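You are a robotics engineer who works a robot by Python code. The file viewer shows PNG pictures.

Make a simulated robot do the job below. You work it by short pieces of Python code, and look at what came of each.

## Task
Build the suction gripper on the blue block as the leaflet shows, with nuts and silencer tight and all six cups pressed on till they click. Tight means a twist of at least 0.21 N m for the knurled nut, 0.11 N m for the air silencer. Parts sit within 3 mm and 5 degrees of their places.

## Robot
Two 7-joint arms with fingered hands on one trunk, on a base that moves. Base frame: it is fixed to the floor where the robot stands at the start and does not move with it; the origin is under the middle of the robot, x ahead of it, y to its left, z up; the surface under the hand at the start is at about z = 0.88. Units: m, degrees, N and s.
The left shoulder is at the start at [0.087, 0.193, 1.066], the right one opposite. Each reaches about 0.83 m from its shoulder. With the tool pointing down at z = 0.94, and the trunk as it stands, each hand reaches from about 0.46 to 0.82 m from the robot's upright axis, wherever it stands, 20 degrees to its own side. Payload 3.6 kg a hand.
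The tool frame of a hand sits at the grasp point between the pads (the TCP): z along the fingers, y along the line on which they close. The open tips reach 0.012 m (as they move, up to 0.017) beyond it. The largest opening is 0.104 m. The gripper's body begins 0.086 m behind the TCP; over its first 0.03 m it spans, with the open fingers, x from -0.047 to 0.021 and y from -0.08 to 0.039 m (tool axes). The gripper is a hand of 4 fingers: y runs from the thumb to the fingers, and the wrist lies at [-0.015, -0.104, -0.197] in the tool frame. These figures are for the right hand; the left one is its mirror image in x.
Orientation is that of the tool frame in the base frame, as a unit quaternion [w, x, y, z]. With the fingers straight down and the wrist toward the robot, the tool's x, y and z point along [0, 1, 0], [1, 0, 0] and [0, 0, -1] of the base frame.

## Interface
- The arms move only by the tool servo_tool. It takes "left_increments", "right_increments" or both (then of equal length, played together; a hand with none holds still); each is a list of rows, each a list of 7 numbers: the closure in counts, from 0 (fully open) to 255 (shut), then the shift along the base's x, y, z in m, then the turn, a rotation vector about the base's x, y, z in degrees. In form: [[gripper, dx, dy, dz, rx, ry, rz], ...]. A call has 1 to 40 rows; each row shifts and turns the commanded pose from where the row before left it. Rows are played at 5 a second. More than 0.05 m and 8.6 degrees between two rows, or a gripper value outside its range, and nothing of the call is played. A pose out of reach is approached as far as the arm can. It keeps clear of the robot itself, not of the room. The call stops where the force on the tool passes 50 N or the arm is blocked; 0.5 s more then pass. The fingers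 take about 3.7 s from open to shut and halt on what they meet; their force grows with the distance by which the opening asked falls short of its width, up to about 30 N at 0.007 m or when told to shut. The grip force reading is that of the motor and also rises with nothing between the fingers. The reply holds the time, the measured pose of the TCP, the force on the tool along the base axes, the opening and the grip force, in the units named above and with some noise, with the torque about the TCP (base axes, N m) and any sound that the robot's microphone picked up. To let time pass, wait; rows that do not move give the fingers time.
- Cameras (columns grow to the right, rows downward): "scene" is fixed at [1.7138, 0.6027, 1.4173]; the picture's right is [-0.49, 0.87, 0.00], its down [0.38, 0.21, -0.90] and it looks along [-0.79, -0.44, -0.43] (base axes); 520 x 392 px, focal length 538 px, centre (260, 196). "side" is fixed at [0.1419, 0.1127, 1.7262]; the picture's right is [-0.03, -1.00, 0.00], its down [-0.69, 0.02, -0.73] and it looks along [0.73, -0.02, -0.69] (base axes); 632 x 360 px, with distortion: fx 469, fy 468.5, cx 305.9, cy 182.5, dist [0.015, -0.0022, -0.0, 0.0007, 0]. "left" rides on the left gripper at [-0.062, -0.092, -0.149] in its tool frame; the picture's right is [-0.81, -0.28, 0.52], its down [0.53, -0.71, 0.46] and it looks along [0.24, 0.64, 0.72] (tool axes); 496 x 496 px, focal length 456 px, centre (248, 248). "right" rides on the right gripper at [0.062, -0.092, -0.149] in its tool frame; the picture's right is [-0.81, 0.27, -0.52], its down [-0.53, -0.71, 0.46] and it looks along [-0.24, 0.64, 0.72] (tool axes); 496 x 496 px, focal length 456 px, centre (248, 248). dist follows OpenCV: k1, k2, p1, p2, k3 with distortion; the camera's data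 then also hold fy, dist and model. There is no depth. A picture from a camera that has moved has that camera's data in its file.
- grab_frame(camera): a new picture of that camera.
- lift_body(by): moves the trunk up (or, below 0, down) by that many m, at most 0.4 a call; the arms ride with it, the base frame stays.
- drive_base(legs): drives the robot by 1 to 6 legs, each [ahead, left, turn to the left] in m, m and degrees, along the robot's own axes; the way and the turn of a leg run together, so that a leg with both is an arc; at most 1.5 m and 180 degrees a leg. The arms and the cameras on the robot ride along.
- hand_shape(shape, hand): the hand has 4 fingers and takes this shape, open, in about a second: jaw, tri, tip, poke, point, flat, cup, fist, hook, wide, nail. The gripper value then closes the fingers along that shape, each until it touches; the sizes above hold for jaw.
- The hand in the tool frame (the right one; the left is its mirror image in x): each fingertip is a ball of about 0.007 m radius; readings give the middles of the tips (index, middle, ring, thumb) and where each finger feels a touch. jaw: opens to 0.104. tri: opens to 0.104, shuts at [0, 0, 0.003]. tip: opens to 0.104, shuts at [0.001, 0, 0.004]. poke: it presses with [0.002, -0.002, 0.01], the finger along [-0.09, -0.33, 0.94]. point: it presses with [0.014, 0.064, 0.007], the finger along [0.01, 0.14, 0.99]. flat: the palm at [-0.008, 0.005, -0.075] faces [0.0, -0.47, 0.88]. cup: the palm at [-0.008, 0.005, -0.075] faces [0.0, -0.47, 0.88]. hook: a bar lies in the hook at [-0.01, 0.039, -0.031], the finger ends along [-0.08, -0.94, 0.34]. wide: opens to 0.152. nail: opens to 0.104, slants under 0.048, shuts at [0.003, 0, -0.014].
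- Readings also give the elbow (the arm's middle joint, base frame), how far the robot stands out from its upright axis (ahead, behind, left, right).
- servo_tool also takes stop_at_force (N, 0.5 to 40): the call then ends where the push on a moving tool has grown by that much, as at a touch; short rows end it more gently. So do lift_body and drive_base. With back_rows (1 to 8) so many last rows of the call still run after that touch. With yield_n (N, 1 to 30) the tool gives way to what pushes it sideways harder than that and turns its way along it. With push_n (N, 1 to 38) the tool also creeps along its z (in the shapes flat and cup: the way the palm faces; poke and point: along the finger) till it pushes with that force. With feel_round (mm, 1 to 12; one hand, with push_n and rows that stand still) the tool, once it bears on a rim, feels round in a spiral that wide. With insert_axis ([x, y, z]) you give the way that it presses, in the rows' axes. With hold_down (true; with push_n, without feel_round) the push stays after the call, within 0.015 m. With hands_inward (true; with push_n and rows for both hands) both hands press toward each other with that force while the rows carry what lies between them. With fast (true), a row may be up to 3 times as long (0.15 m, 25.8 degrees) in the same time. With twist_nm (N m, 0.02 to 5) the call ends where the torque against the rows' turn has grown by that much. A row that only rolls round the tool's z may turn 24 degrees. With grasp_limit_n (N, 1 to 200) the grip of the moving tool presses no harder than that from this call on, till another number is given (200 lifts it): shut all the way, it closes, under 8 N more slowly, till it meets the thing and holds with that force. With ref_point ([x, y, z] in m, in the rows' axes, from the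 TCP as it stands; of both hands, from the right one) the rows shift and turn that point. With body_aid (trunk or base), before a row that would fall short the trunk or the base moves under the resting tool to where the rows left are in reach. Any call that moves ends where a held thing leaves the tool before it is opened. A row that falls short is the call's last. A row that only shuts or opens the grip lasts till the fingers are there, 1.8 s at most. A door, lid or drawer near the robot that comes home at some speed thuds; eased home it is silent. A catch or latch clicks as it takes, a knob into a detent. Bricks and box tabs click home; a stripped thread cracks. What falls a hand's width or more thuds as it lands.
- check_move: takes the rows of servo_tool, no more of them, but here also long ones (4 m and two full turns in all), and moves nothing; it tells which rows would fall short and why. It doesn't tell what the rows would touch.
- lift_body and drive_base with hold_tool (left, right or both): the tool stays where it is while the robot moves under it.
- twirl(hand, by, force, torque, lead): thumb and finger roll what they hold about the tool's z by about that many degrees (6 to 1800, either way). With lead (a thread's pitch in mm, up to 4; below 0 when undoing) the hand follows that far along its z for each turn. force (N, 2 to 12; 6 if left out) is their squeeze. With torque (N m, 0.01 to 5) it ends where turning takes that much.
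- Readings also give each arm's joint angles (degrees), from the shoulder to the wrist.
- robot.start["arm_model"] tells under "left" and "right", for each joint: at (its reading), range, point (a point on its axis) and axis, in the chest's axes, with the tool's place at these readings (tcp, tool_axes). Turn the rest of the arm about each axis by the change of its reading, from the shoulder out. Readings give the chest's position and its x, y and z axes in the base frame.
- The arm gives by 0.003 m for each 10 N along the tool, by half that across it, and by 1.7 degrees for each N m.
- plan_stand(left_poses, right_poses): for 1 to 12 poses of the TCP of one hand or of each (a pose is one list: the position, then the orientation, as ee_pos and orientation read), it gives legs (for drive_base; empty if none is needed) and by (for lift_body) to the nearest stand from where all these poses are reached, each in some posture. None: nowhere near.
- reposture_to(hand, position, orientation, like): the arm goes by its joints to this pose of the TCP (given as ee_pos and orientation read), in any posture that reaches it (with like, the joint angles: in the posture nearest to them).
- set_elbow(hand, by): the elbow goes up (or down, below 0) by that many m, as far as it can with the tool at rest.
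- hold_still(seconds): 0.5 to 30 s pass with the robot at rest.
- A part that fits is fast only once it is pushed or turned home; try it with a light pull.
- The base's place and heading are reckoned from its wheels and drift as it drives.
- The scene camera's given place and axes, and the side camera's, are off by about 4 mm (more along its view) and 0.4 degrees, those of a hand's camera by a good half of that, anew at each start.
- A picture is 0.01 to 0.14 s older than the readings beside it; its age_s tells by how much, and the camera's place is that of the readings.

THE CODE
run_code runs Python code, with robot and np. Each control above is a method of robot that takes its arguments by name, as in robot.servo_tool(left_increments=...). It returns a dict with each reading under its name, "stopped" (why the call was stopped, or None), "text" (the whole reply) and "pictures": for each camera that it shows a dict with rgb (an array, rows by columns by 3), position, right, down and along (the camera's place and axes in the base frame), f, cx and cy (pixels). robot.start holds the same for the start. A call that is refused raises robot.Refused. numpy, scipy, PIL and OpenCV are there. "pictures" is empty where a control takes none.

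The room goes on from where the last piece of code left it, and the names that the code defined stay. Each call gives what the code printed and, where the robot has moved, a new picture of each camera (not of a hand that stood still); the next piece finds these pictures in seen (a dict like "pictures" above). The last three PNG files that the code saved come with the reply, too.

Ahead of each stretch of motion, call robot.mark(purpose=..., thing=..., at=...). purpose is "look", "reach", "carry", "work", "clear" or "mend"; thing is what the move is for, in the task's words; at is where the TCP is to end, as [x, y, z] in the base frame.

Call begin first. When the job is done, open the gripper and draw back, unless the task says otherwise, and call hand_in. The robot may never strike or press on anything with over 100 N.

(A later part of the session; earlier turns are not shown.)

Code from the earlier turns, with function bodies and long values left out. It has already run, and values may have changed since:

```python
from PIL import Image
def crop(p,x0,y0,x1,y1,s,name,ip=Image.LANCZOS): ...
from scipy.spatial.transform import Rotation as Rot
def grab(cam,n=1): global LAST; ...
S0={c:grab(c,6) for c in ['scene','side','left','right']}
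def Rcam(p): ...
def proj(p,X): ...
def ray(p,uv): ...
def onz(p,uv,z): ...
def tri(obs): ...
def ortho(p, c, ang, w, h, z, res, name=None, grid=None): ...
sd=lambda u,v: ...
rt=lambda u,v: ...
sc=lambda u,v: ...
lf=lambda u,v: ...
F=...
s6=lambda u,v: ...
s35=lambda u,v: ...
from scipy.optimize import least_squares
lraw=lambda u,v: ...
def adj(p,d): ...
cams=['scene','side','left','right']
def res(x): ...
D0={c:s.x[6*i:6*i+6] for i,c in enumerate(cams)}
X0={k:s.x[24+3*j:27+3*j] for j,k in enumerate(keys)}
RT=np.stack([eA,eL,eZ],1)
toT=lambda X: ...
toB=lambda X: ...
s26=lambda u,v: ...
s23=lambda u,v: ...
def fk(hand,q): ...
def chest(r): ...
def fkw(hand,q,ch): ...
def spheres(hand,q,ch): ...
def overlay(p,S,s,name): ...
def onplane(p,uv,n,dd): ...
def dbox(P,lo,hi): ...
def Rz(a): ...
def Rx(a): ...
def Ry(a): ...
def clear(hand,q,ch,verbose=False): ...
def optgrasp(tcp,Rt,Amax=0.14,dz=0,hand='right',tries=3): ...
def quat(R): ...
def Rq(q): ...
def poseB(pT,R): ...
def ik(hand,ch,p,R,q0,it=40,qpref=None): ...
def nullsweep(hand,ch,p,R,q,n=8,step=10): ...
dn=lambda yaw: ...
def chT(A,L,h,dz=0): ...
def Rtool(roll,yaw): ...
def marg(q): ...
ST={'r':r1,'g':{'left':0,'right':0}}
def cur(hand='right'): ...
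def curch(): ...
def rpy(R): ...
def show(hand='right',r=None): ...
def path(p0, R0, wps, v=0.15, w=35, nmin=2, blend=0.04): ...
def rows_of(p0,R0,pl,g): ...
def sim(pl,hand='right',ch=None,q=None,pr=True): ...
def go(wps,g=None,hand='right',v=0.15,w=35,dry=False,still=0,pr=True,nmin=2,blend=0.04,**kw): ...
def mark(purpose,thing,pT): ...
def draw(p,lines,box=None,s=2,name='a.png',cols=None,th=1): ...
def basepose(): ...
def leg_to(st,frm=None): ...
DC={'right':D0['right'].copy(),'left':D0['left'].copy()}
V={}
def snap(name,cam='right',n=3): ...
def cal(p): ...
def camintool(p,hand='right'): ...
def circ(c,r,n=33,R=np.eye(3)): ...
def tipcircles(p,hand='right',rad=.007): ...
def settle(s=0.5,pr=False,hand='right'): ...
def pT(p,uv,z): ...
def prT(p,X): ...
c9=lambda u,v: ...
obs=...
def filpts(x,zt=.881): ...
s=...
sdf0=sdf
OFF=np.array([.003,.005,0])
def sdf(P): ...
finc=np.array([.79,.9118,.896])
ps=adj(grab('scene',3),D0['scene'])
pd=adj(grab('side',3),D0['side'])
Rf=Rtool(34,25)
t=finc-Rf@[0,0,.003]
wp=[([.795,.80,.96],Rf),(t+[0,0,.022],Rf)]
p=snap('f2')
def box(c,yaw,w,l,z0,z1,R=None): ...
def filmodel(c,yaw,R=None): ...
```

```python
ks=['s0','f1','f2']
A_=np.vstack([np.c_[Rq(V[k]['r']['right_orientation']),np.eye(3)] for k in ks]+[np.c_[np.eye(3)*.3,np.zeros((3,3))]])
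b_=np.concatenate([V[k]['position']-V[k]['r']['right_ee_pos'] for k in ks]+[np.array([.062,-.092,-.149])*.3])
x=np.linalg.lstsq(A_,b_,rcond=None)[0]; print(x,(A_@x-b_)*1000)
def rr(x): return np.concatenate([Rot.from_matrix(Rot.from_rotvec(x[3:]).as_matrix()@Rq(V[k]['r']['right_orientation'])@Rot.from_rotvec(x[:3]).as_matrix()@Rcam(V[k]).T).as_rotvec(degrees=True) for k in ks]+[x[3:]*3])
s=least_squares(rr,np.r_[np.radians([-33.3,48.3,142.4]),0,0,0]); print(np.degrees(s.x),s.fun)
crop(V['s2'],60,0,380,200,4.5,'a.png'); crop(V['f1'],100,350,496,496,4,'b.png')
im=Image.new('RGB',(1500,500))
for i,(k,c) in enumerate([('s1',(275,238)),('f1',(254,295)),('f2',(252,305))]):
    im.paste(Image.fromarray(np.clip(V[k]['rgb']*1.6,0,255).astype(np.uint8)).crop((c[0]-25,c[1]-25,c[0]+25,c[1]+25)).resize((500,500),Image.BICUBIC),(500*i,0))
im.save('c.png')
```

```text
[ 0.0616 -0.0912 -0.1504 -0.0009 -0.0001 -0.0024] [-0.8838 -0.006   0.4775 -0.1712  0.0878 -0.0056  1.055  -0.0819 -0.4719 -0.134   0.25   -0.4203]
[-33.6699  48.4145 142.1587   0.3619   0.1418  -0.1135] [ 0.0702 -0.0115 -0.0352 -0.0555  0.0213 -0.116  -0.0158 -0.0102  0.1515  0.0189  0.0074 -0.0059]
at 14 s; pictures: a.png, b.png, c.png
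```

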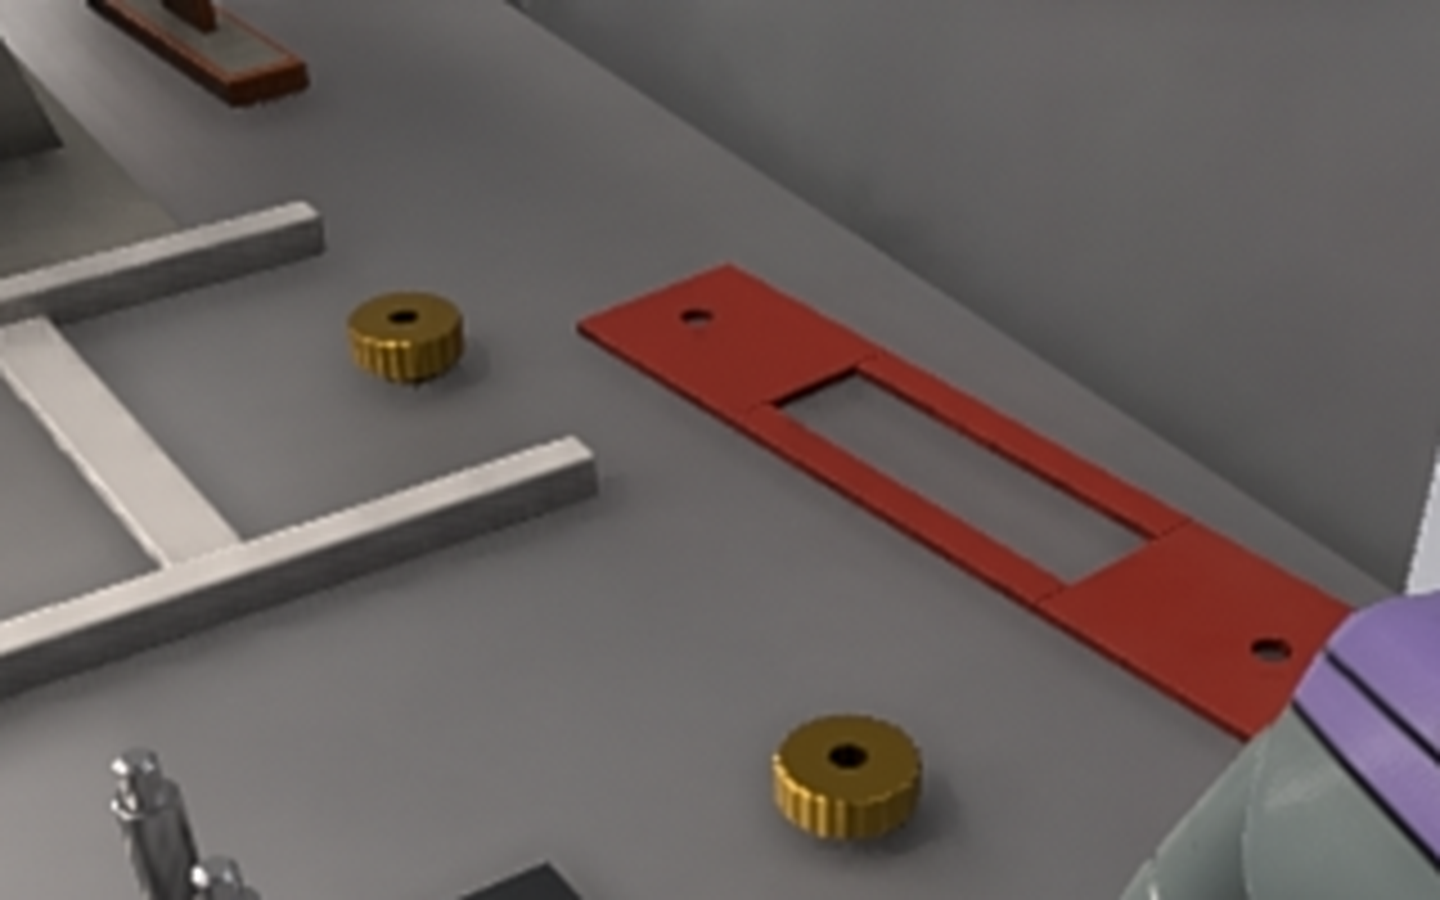

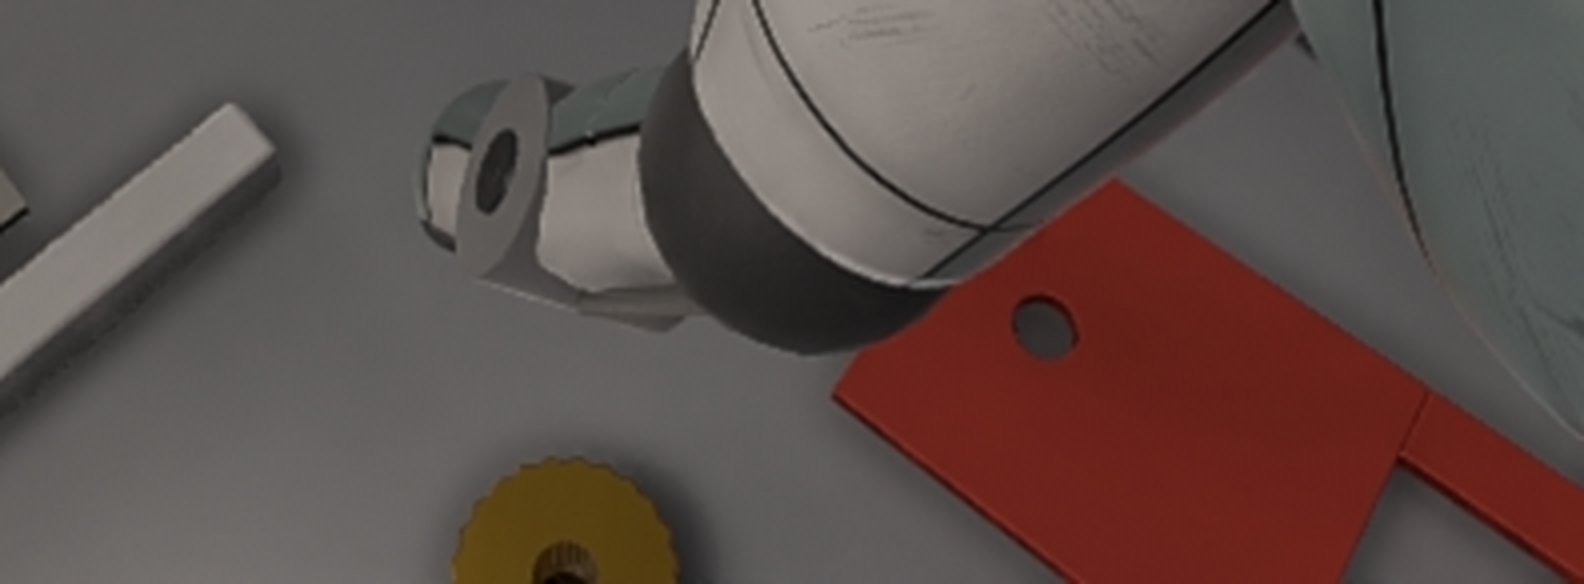

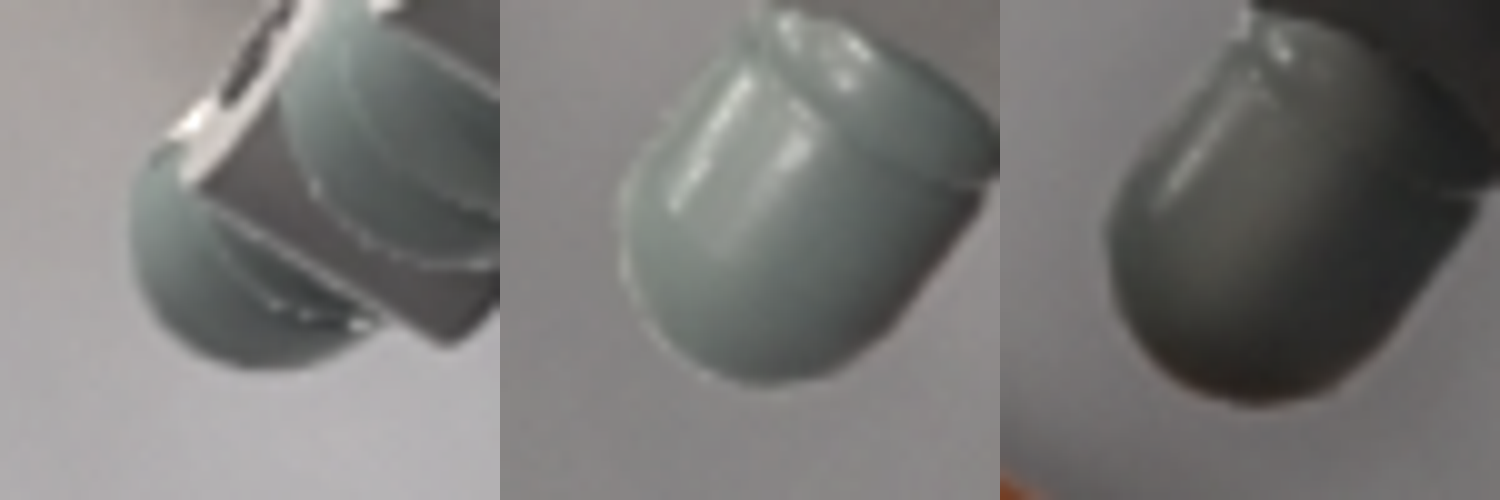

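```python
for k in V: V[k]['stand']=0 if k[0]=='s' else 1; V[k]['name']=k
for c in ['scene','side','left']: S0[c]['stand']=0; S0[c]['name']=c
def O(k,x0,y0,s): return lambda u,v:(V[k],np.array([x0+u/s,y0+v/s]))
a=O('s2',60,0,4.5); b=O('f1',100,350,4); c=O('f1',10,180,9); d=O('f2',80,220,4); a25=O('s2',0,0,2.5)
def add(**kw):
    for k,v in kw.items(): F.setdefault(k,[]).extend(v if isinstance(v,list) else [v])
for k in ['h1','sc1','fil1','fil2','gw2','lBL','lBR']: F.pop(k)
add(nutA=a(403,317),nutB=a(847,756),gh1=[a(697,316),b(1046,327)],gh2=a(1271,650),gc1=[a(576,325),b(833,394)],gc2=[a(730,263),b(1114,177)],gw1=a(767,402),h4=[a(304,200),b(230,102)],h5=[a(321,214),b(275,150)],h2=a(573,434),h3=a(595,454),
 pc1=a25(455,479),pc2=a25(536,571),ph2=[a25(444,543),rt(863,818)],gw2=[a(857,364),b(1400,452),rt(1163,428),sc(96,408)],
 fa=[c(108,260),d(215,454),(S0['scene'],np.array([70+545/14,255+742/14]))],fb=[c(371,106),d(377,295),(S0['scene'],np.array([70+270/14,255+785/14]))],fc=[c(1064,655),d(1143,795),a(307,58),(S0['scene'],np.array([70+272/14,255+260/14]))],fd=[c(792,845),d(995,1052),a(226,80),(S0['scene'],np.array([70+525/14,255+232/14]))],
 ma=[c(161,255),d(262,447)],mb=[c(360,139),d(387,327)],mc=[c(997,641),d(1086,790)],md=[c(790,790),d(977,966)],fe=[c(405,291),d(514,502)],ff=[c(457,262),d(547,468)])
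CN=np.array([.062,-.092,-.149]); RN=Rot.from_rotvec(np.radians([-33.3,48.28,142.48])).as_matrix()
TIPS=[(V['s1']['r']['right_fingertips'][0],(276.5,236.5)),(V['f1']['r']['right_fingertips'][0],(255.8,293.5)),(V['f2']['r']['right_fingertips'][0],(253,305.2))]
def toolcam(d): return adj({'position':CN,'right':RN[:,0],'down':RN[:,1],'along':RN[:,2],'f':455.9,'cx':248.,'cy':248.},d)
def viatcp(p):
    q=dict(p); R=Rq(p['r']['right_orientation']); q['position']=np.array(p['r']['right_ee_pos'])+R@CN; q['right'],q['down'],q['along']=(R@RN).T; return q
def shifted(p,sx):
    q=dict(p); R=Rz(np.degrees(sx[2])); c=np.array([.95,.2,0]); q['position']=c+R@(p['position']-c)+[sx[0],sx[1],0]
    for k in ('right','down','along'): q[k]=R@p[k]
    return q
def BA(mode='cam',pr=True):
    keys=[k for k in F if len(F[k])>1]; views={p['name']:p for k in keys for p,uv in F[k]}; ns=max(p['stand'] for p in views.values())
    idx={n:[(j,uv) for j,k in enumerate(keys) for p,uv in F[k] if p['name']==n] for n in views}; n0=24+3*ns
    def cv(x,n):
        p=views[n]
        if mode=='tcp' and p['cam']=='right': p=viatcp(p)
        i=cams.index(p['cam']); p=adj(p,x[6*i:6*i+6])
        return shifted(p,x[21+3*p['stand']:24+3*p['stand']]) if p['stand'] and p['cam'] in('left','right') else p
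    def res(x,det=False):
        X=x[n0:].reshape(-1,3); out={}
        for n in views: out[n]=((proj(cv(x,n),X[[j for j,_ in idx[n]]])-np.array([uv for _,uv in idx[n]]))/.35).ravel()
        out['tips']=((proj(toolcam(x[18:24]),np.array([t for t,_ in TIPS]))-np.array([u for _,u in TIPS]))/2).ravel()
        out['prior']=np.concatenate([np.r_[x[6*i:6*i+3]/(np.array([.0025,.0025,.004])*s),x[6*i+3:6*i+6]/(np.radians(.3)*s)] for i,s in enumerate([1,1,.6,.6])]+[x[24:n0]/.03])
        return out if det else np.concatenate(list(out.values()))
    s=least_squares(res,np.concatenate([np.zeros(n0)]+[tri(F[k])[0] for k in keys]),loss='soft_l1',x_scale=.001)
    if pr:
        print(mode,'cost',s.cost,{n:round(float(np.sqrt((v**2).mean())),2) for n,v in res(s.x,True).items()})
        for i,c in enumerate(cams): print('  ',c,(s.x[6*i:6*i+3]*1000).round(2),np.degrees(s.x[6*i+3:6*i+6]).round(3))
        print('  ',s.x[24:n0],'tips',(res(s.x,True)['tips']*2).round(1))
    return s.x[:n0],{k:toT(v) for k,v in zip(keys,s.x[n0:].reshape(-1,3))}
xt,Xt=BA('tcp'); xc,Xc=BA('cam')
for k in ['fa','fb','fc','fd','fe','gh1','gh2','nutA','nutB','ph1','ph2','silhole','stud1top','stud2top']: print(k,Xc[k],Xt[k])
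```

```text
tcp cost 150.3297852644065 {'side': 1.1, 's0': 1.41, 'scene': 2.34, 's2': 0.8, 'f1': 6.19, 'left': 0.44, 'f2': 0.42, 'tips': 1.46, 'prior': 1.31}
   scene [ -7.75  -1.32 -14.17] [ 0.029 -0.032 -0.179]
   side [-1.58  0.78 -9.86] [ 0.211  0.246 -0.012]
   left [ 0.01 -0.02  1.06] [0.027 0.082 0.521]
   right [ 0.12  0.65 -4.48] [0.13  0.284 0.104]
   [ 0.0007 -0.0037 -0.0001] tips [-4.5 -0.2 -4.3  0.8 -3.4 -0.6]
cam cost 146.14769059860544 {'side': 1.1, 's0': 1.51, 'scene': 2.27, 's2': 0.63, 'f1': 6.24, 'left': 0.44, 'f2': 0.46, 'tips': 0.45, 'prior': 1.22}
   scene [-8.38 -1.9  -6.1 ] [-0.212 -0.079 -0.156]
   side [-0.57  1.33 -2.07] [0.077 0.263 0.076]
   left [ 1.1  -0.3   5.14] [-0.016  0.265  0.672]
   right [-1.08  0.94  0.58] [0.037 0.166 0.161]
   [-0.0013 -0.0045 -0.0018] tips [-0.5 -1.9 -0.5  0.5  0.5 -0.6]
fa [0.7748 0.9595 0.8866] [0.7744 0.9623 0.8902]
fb [0.8037 0.9617 0.8869] [0.8036 0.9648 0.8906]
fc [0.8107 0.8524 0.8869] [0.8109 0.8546 0.891 ]
fd [0.7805 0.8503 0.886 ] [0.7806 0.8523 0.8902]
fe [0.7891 0.9213 0.8986] [0.7891 0.9242 0.9021]
gh1 [0.8304 0.6402 0.88  ] [0.8305 0.6408 0.885 ]
gh2 [0.8551 0.4306 0.8795] [0.8551 0.4303 0.8847]
nutA [0.7524 0.664  0.8917] [0.7523 0.6648 0.8965]
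nutB [0.7431 0.4415 0.8911] [0.7426 0.4407 0.8962]
ph1 [0.4486 0.4294 0.8833] [0.4467 0.4282 0.8887]
ph2 [0.6581 0.4262 0.8857] [0.6577 0.4256 0.8901]
silhole [0.4321 0.7538 0.9219] [0.4304 0.754  0.9261]
stud1top [0.433  1.0213 0.9479] [0.4315 1.0238 0.9516]
stud2top [0.4322 0.8115 0.9469] [0.4305 0.8121 0.951 ]
at 14 s; pictures: none, as the robot has not moved
```

```python
F['gc2']=[o for o in F['gc2'] if o[0]['name']!='f1']
xt,Xt=BA('tcp'); xc,Xc=BA('cam')
for k in ['fa','fb','fc','fd','fe','gh1','gh2','nutA','nutB','ph1','ph2','silhole','stud1top','stud2top']: print(k,Xc[k],Xt[k])
```

```text
tcp cost 76.04809752766218 {'side': 0.81, 's0': 0.64, 'scene': 0.89, 's2': 0.78, 'f1': 1.21, 'left': 0.44, 'f2': 0.42, 'tips': 1.4, 'prior': 1.32}
   scene [ -8.01  -1.79 -13.48] [ 0.028 -0.017 -0.156]
   side [-1.65  0.94 -9.78] [ 0.213  0.26  -0.005]
   left [ 0.06 -0.02  0.89] [0.035 0.093 0.532]
   right [-0.02  0.44 -4.93] [0.086 0.297 0.123]
   [ 0.0003 -0.0042 -0.0012] tips [-4.4 -0.1 -4.1  0.8 -3.2 -0.6]
cam cost 71.53035123313668 {'side': 0.8, 's0': 0.63, 'scene': 0.92, 's2': 0.57, 'f1': 1.41, 'left': 0.44, 'f2': 0.46, 'tips': 0.44, 'prior': 1.25}
   scene [-8.84 -2.33 -5.45] [-0.216 -0.057 -0.157]
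   side [-0.42  1.52 -1.85] [0.08  0.268 0.088]
   left [ 1.17 -0.35  4.98] [-0.01   0.276  0.685]
   right [-1.18  0.76  0.34] [-0.004  0.173  0.182]
   [-0.0016 -0.005  -0.0032] tips [-0.4 -1.8 -0.3  0.5  0.7 -0.6]
fa [0.7749 0.9586 0.8866] [0.7744 0.9614 0.8903]
fb [0.8039 0.9608 0.8869] [0.8037 0.9638 0.8907]
fc [0.8106 0.8513 0.8869] [0.8108 0.8534 0.8912]
fd [0.7804 0.8493 0.886 ] [0.7804 0.8512 0.8904]
fe [0.7891 0.9204 0.8986] [0.789  0.9232 0.9022]
gh1 [0.8298 0.6391 0.8805] [0.8299 0.6396 0.8856]
gh2 [0.8548 0.4303 0.8796] [0.8547 0.4298 0.885 ]
nutA [0.7523 0.6636 0.8918] [0.7521 0.6642 0.8967]
nutB [0.7428 0.4412 0.8913] [0.7423 0.4403 0.8965]
ph1 [0.4485 0.4292 0.8835] [0.4465 0.4279 0.8891]
ph2 [0.6579 0.4259 0.8859] [0.6574 0.4254 0.8903]
silhole [0.4321 0.7534 0.9221] [0.4303 0.7536 0.9264]
stud1top [0.433  1.0208 0.9481] [0.4315 1.0232 0.9518]
stud2top [0.4322 0.8111 0.9471] [0.4305 0.8116 0.9513]
at 14 s; pictures: none, as the robot has not moved
```

```python
DC['right']=xc[18:24].copy(); DC['left']=xc[12:18].copy(); D0['scene']=xc[:6].copy(); D0['side']=xc[6:12].copy()
def tcp_of(p):
    R=Rcam(p)@RN.T; return toT(p['position']-R@CN),RT.T@R
def cur(hand='right'):
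    r=ST['r']
    if hand=='left': return toT(r[hand+'_ee_pos']),RT.T@Rq(r[hand+'_orientation'])
    if 'right' not in r['pictures']: r['pictures']['right']=robot.grab_frame(camera='right')['pictures']['right']
    return tcp_of(r['pictures']['right'])
show0=show
def show(hand='right',r=None):
    show0(hand,r)
    if hand=='right': p,R=cur(); print('   CAMTCP',p,rpy(R).round(2))
def snap(name,cam='right',n=3):
    p=grab(cam,n); p['r']=ST['r']; p['name']=name; p['stand']=ST['stand']; V[name]=p
    if cam=='right': p['tcp']=tcp_of(p); ST['r']['pictures']['right']=p
    return cal(p)
ST['stand']=1
for k in V: V[k]['tcp']=tcp_of(V[k])
def tipcircles(p,hand='right',rad=.0066):
    r=p['r']; t,R=p['tcp']; out=[]
    for i in (0,3):
        c=t+R@np.array(r[hand+'_fingertips'][i]); d=c-toT(p['position']); d/=np.linalg.norm(d); a=np.cross(d,[1,0,0]); a/=np.linalg.norm(a)
        out.append(circ(c,rad,R=np.stack([a,np.cross(d,a),d],1)))
    return out
def triT(obs):
    X,e=tri([(cal(p),np.array(uv,float)) for p,uv in obs]); return toT(X),np.round(e,1).tolist()
Q={k:triT([o for o in F[k] if o[0]['name'] in('f1','f2')]) for k in ['fa','fb','fc','fd','ma','mb','mc','md','fe','ff']}
for k,v in Q.items(): print(k,*v)
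print(np.mean([Q[k][0] for k in ['ma','mb','mc','md']],0)); show()
```

```text
fa [0.772  0.9646 0.8858] [[0.2, -0.1], [-0.2, 0.3]]
fb [0.8009 0.9665 0.8867] [[0.1, -0.1], [-0.1, 0.2]]
fc [0.8077 0.8568 0.8874] [[-0.1, 0.1], [0.1, -0.2]]
fd [0.7781 0.8547 0.8874] [[-0.9, 0.9], [1.3, -2.2]]
ma [0.7758 0.96   0.8873] [[0.3, -0.3], [-0.4, 0.6]]
mb [0.7973 0.9604 0.8886] [[0.2, -0.3], [-0.3, 0.5]]
mc [0.8041 0.8615 0.8882] [[-0.1, 0.1], [0.2, -0.3]]
md [0.7824 0.8604 0.8873] [[0.1, -0.1], [-0.2, 0.3]]
fe [0.7862 0.9259 0.8986] [[0.0, -0.0], [-0.1, 0.1]]
ff [0.7916 0.926  0.8987] [[0.1, -0.1], [-0.1, 0.2]]
[0.7899 0.9106 0.8879]
t 14.4 right p [0.792  0.9107 0.9201] ypr [25.3   0.06 33.92] F [ 0.44 -0.01  0.1 ] M [-0.02  0.01 -0.02] w 0.0212 gf 0.1 stop None
   q [87.4, 28.5, -48.4, 65.0, -126.3, 51.2, -130.3] tips [-0.0004, 0.0171, 0.0037] [0.0001, -0.018, 0.0029]
   >> right joints allow a turn about the tool's z of: [60.0, -20.0]
   CAMTCP [0.7921 0.908  0.9189] [25.04  0.13 33.89]
at 14 s; pictures: none, as the robot has not moved
```

```python
mark('reach','filter insert',[.7906,.909,.8965])
go([([.7906,.909,.8960],Rf)],v=.025,stop_at_force=1.8,still=2)
p=snap('f3'); draw(p,filmodel([.7898,.9106,.8795],3.9)+tipcircles(p),(60,200,420,496),3.5)
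ps=cal(grab('scene',3)); crop(ps,50,220,140,330,9,'b.png')
```

```text
t 16.7 right p [0.7906 0.9112 0.8985] ypr [25.2  -0.17 34.34] F [ 0.32 -0.37  2.04] M [-0.04  0.02  0.01] w 0.0189 gf 0.0 stop stopped in row 9 (right hand): the force on the tool changed by as much as was asked; the commanded pose now lies on the row's line, as far along as the tool got
   q [85.6, 27.9, -48.9, 63.6, -126.6, 48.0, -131.0] tips [-0.0004, 0.0171, 0.0037] [0.0001, -0.018, 0.0029]
   >> right_touch: [[-0.0031, 0.0167, 0.0091], -, -, [-0.0052, -0.0165, 0.0091]]
   >> right joints allow a turn about the tool's z of: [60.0, -20.0]
   >> stopped in row 9 (right hand): the force on the tool changed by as much as was asked; the commanded pose now lies on the row's line, as far along as the tool got
   CAMTCP [0.7913 0.9105 0.8983] [25.18 -0.18 34.32]
at 17 s; pictures: scene, right, side, a.png, b.png
```

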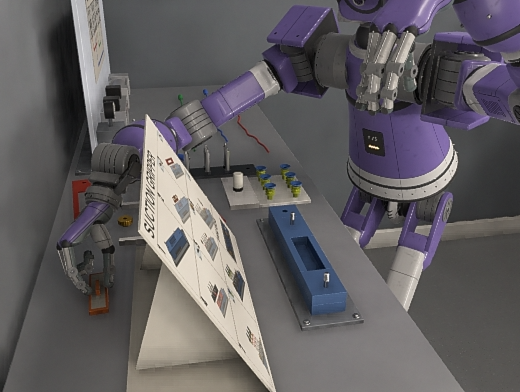

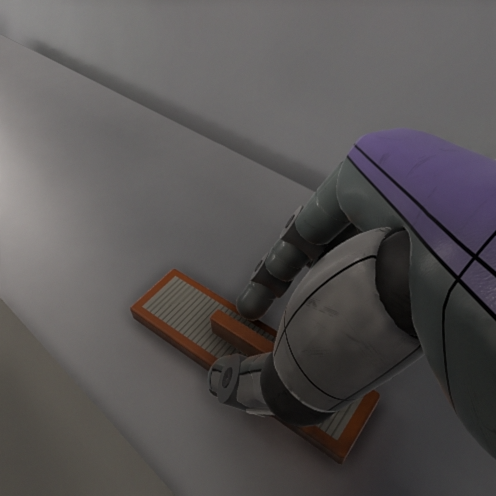

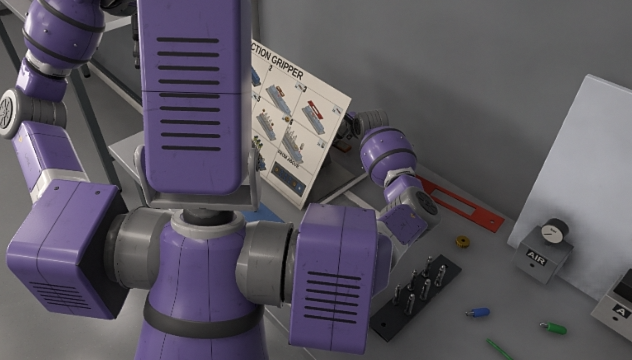

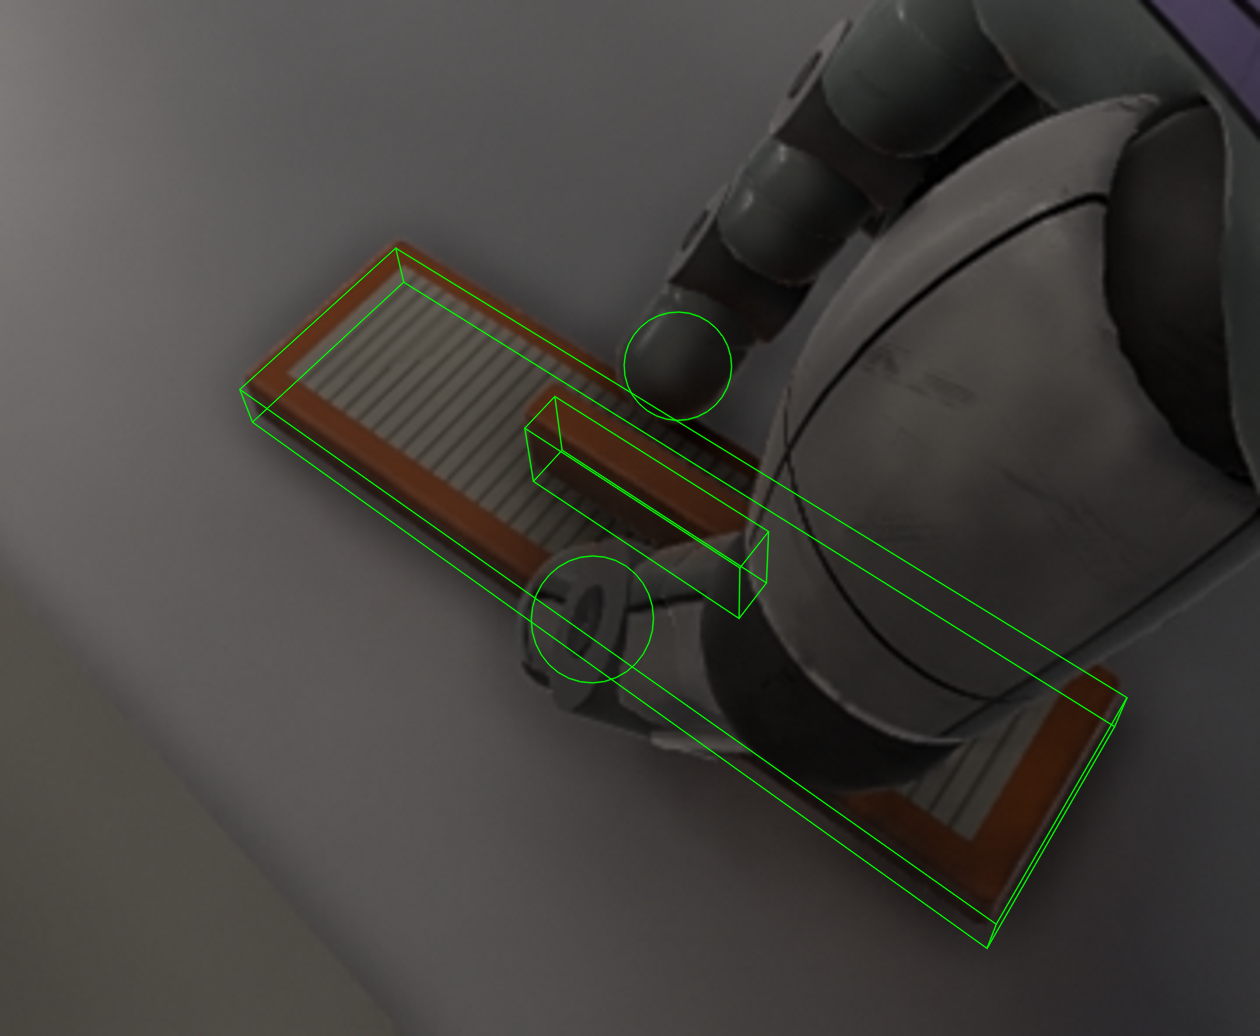

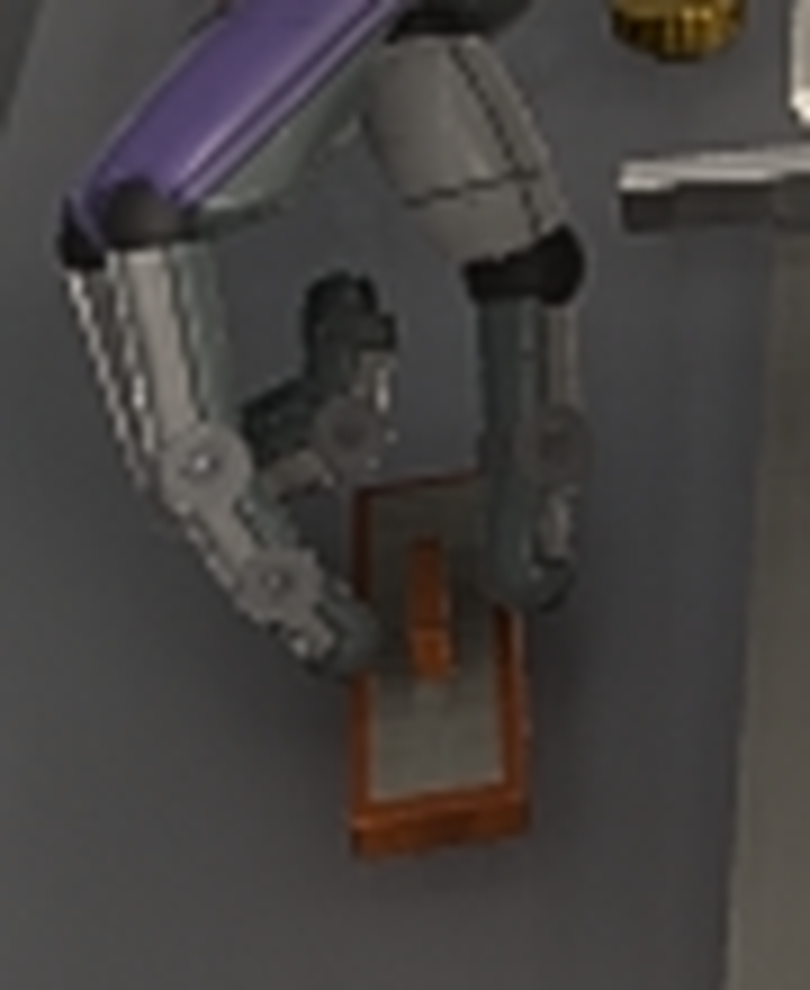

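```python
settle(pr=True)
def step(d,g=None,n=1,still=0,rot=(0,0,0),hand='right',pr=True,**kw):
    g=ST['g'][hand] if g is None else g
    rows=[[float(g)]+[float(x)/n for x in toB(np.array(d,float))]+[float(x)/n for x in toB(np.array(rot,float))]]*n+[[float(g),0,0,0,0,0,0]]*still
    r=robot.servo_tool(**{hand+'_increments':rows},**kw); ST['r']=r; ST['g'][hand]=g
    if pr: show(hand)
    return r
step([0,0,.0005],g=255,still=5,grasp_limit_n=10)
p=snap('f4'); draw(p,filmodel([.7898,.9106,.8795],3.9)+tipcircles(p),(60,200,420,496),3.5)
ps=cal(grab('scene',3)); crop(ps,50,220,140,330,9,'b.png')
```

```text
t 17.2 right p [0.7907 0.9114 0.8987] ypr [25.2  -0.17 34.34] F [-0.   -0.05  1.6 ] M [ 0.04 -0.06  0.04] w 0.0188 gf 0.1 stop None
   q [85.6, 27.9, -48.8, 63.6, -126.6, 48.0, -131.0] tips [-0.0004, 0.0171, 0.0037] [0.0001, -0.018, 0.0029]
   >> right_touch: [[-0.003, 0.0169, 0.0094], -, -, -]
   CAMTCP [0.7915 0.9107 0.8983] [25.18 -0.21 34.33]
t 19.0 right p [0.7905 0.9115 0.899 ] ypr [25.23 -0.08 34.4 ] F [0.09 0.45 2.27] M [-0.01  0.05  0.03] w 0.0118 gf 10.2 stop None
   q [85.6, 27.9, -48.8, 63.5, -126.5, 48.1, -131.1] tips [0.0011, 0.0117, 0.0043] [0.0008, -0.0156, 0.0027]
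   >> right_touch: [[-0.0038, 0.0136, 0.0109], -, -, [-0.0059, -0.0164, 0.0103]]
   >> right joints allow a turn about the tool's z of: [60.0, -20.0]
   CAMTCP [0.7911 0.9108 0.8987] [25.24 -0.11 34.35]
at 19 s; pictures: scene, right, side, a.png, b.png
```

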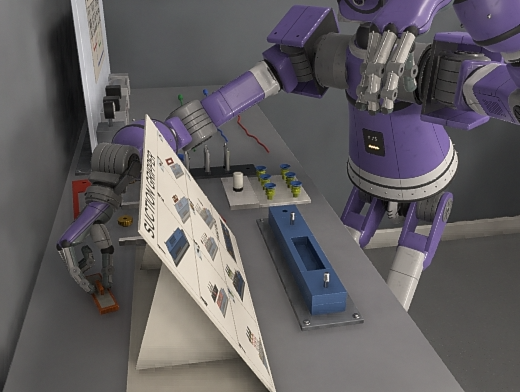

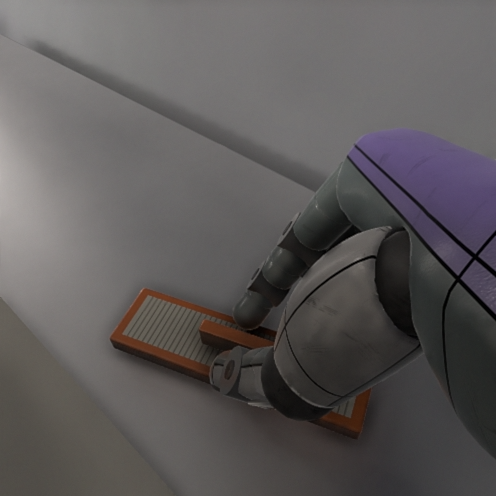

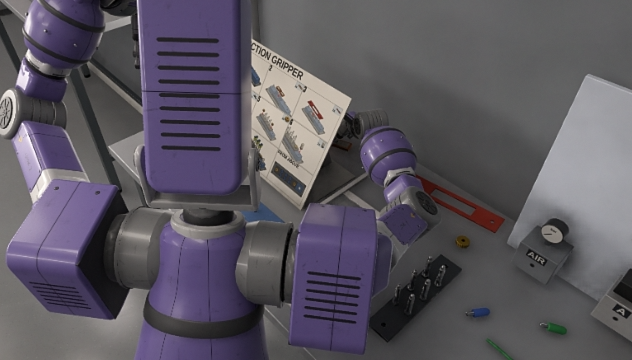

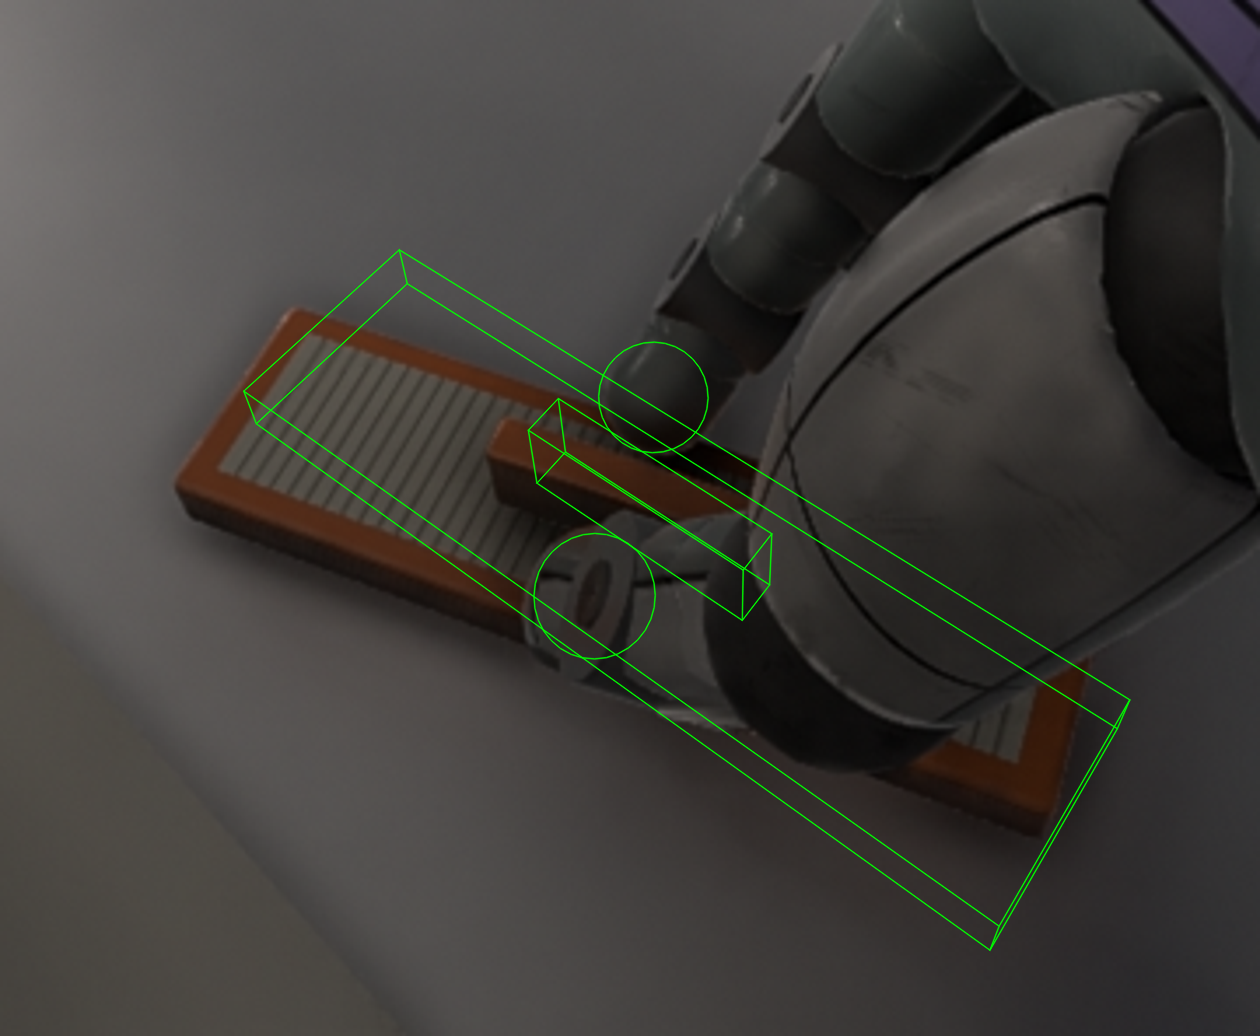

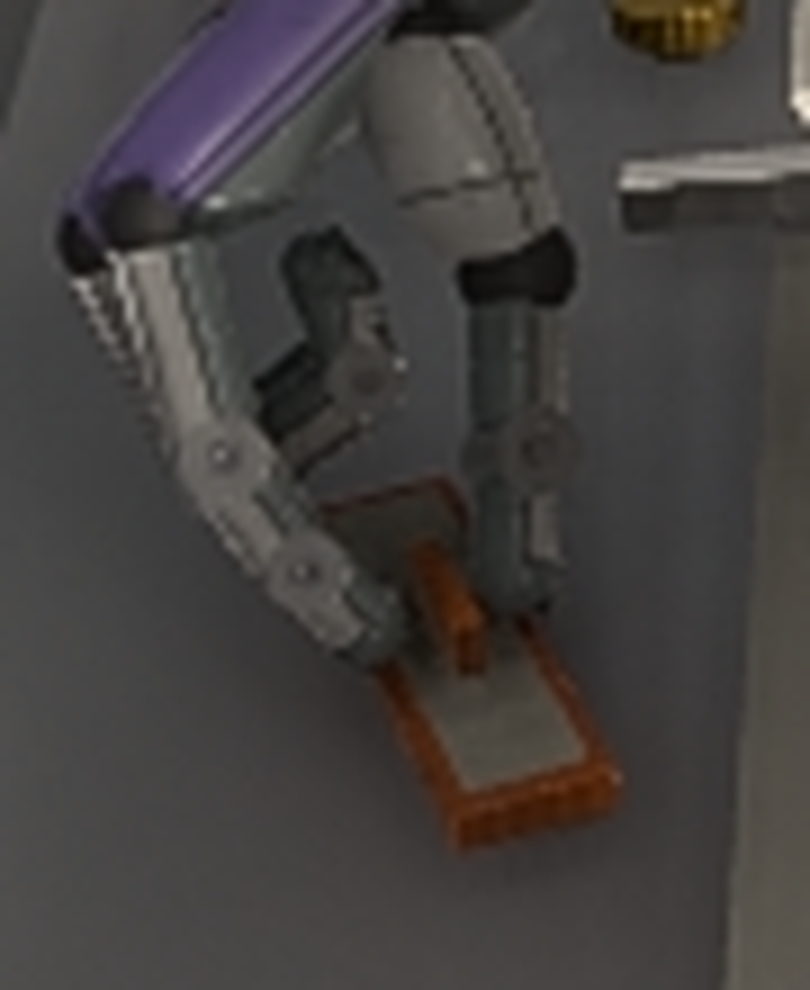

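```python
step([0,0,.0012],g=255,still=4)
p=snap('f5'); draw(p,tipcircles(p),(60,200,420,496),3.5)
ps=cal(grab('scene',3)); crop(ps,50,220,140,330,9,'b.png')
```

```text
t 20.1 right p [0.7918 0.9121 0.8997] ypr [25.2  -0.17 34.34] F [-0.21  0.29  0.83] M [-0.    0.01 -0.01] w 0.0112 gf 4.2 stop None
   q [85.7, 27.9, -48.8, 63.4, -126.5, 48.1, -131.1] tips [0.0011, 0.0117, 0.0043] [0.0008, -0.0156, 0.0027]
   >> right_touch: [[-0.0042, 0.0127, 0.0109], -, -, [-0.0059, -0.0171, 0.0109]]
   >> right joints allow a turn about the tool's z of: [60.0, -20.0]
   CAMTCP [0.7915 0.9107 0.8986] [25.16 -0.16 34.27]
at 20 s; pictures: scene, side, a.png, b.png
```

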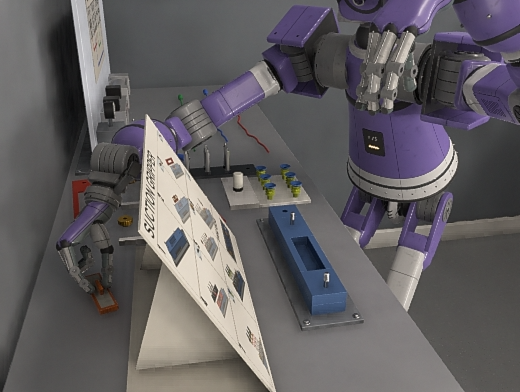

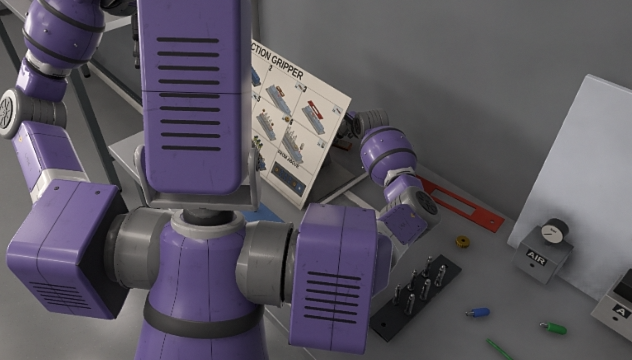

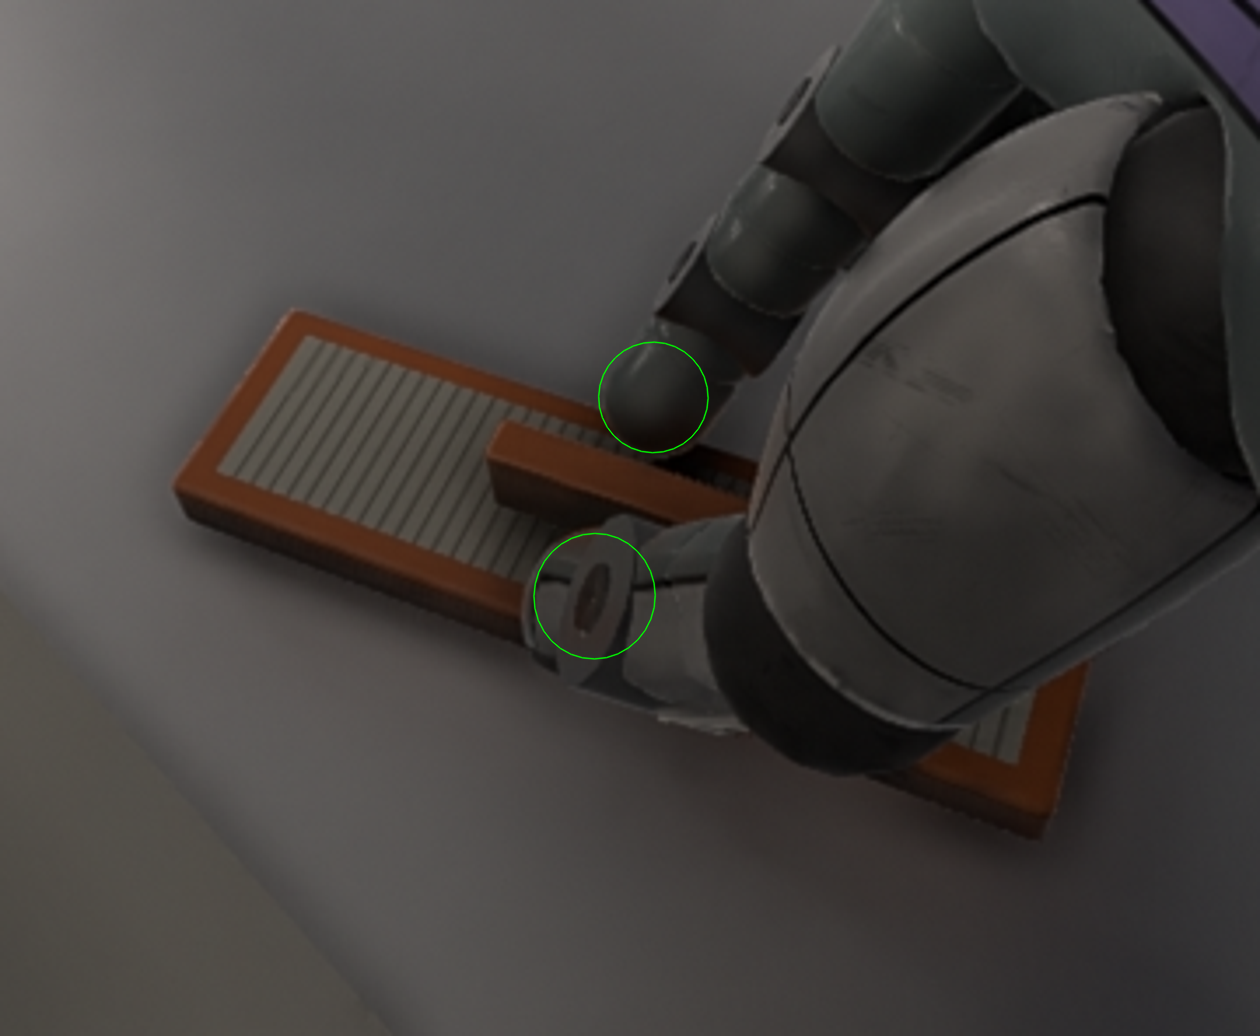

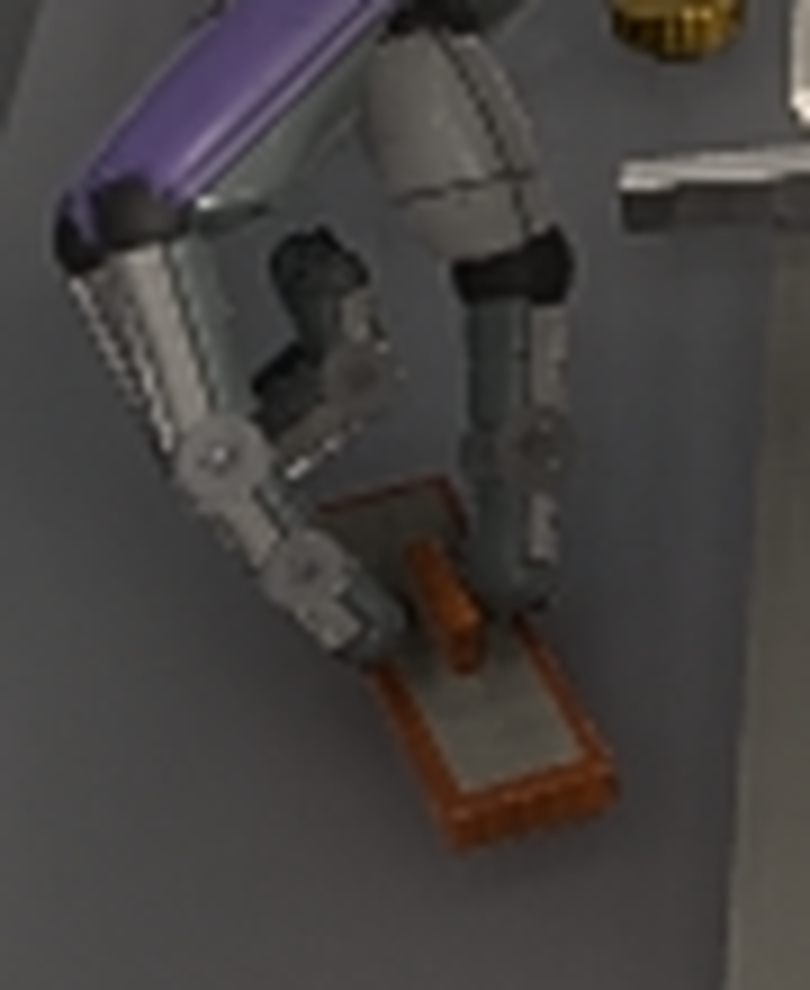

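```python
step([0,0,.0013],g=255,still=4)
p=snap('f5'); draw(p,tipcircles(p),(60,200,420,496),3.5)
ps=cal(grab('scene',3)); crop(ps,50,220,140,330,9,'b.png')
```

```text
t 21.2 right p [0.791  0.9117 0.9011] ypr [25.2  -0.17 34.34] F [0.39 0.06 0.02] M [-0.02 -0.02  0.03] w 0.0112 gf 5.0 stop None
   q [86.0, 27.8, -48.9, 63.3, -126.5, 48.2, -131.1] tips [0.0011, 0.0117, 0.0043] [0.0008, -0.0156, 0.0027]
   >> right_touch: [[-0.004, 0.0128, 0.0116], -, -, [-0.0065, -0.0173, 0.0117]]
   >> right joints allow a turn about the tool's z of: [60.0, -20.0]
   CAMTCP [0.7908 0.9133 0.9015] [25.09 -0.2  34.31]
at 21 s; pictures: scene, side, a.png, b.png
```

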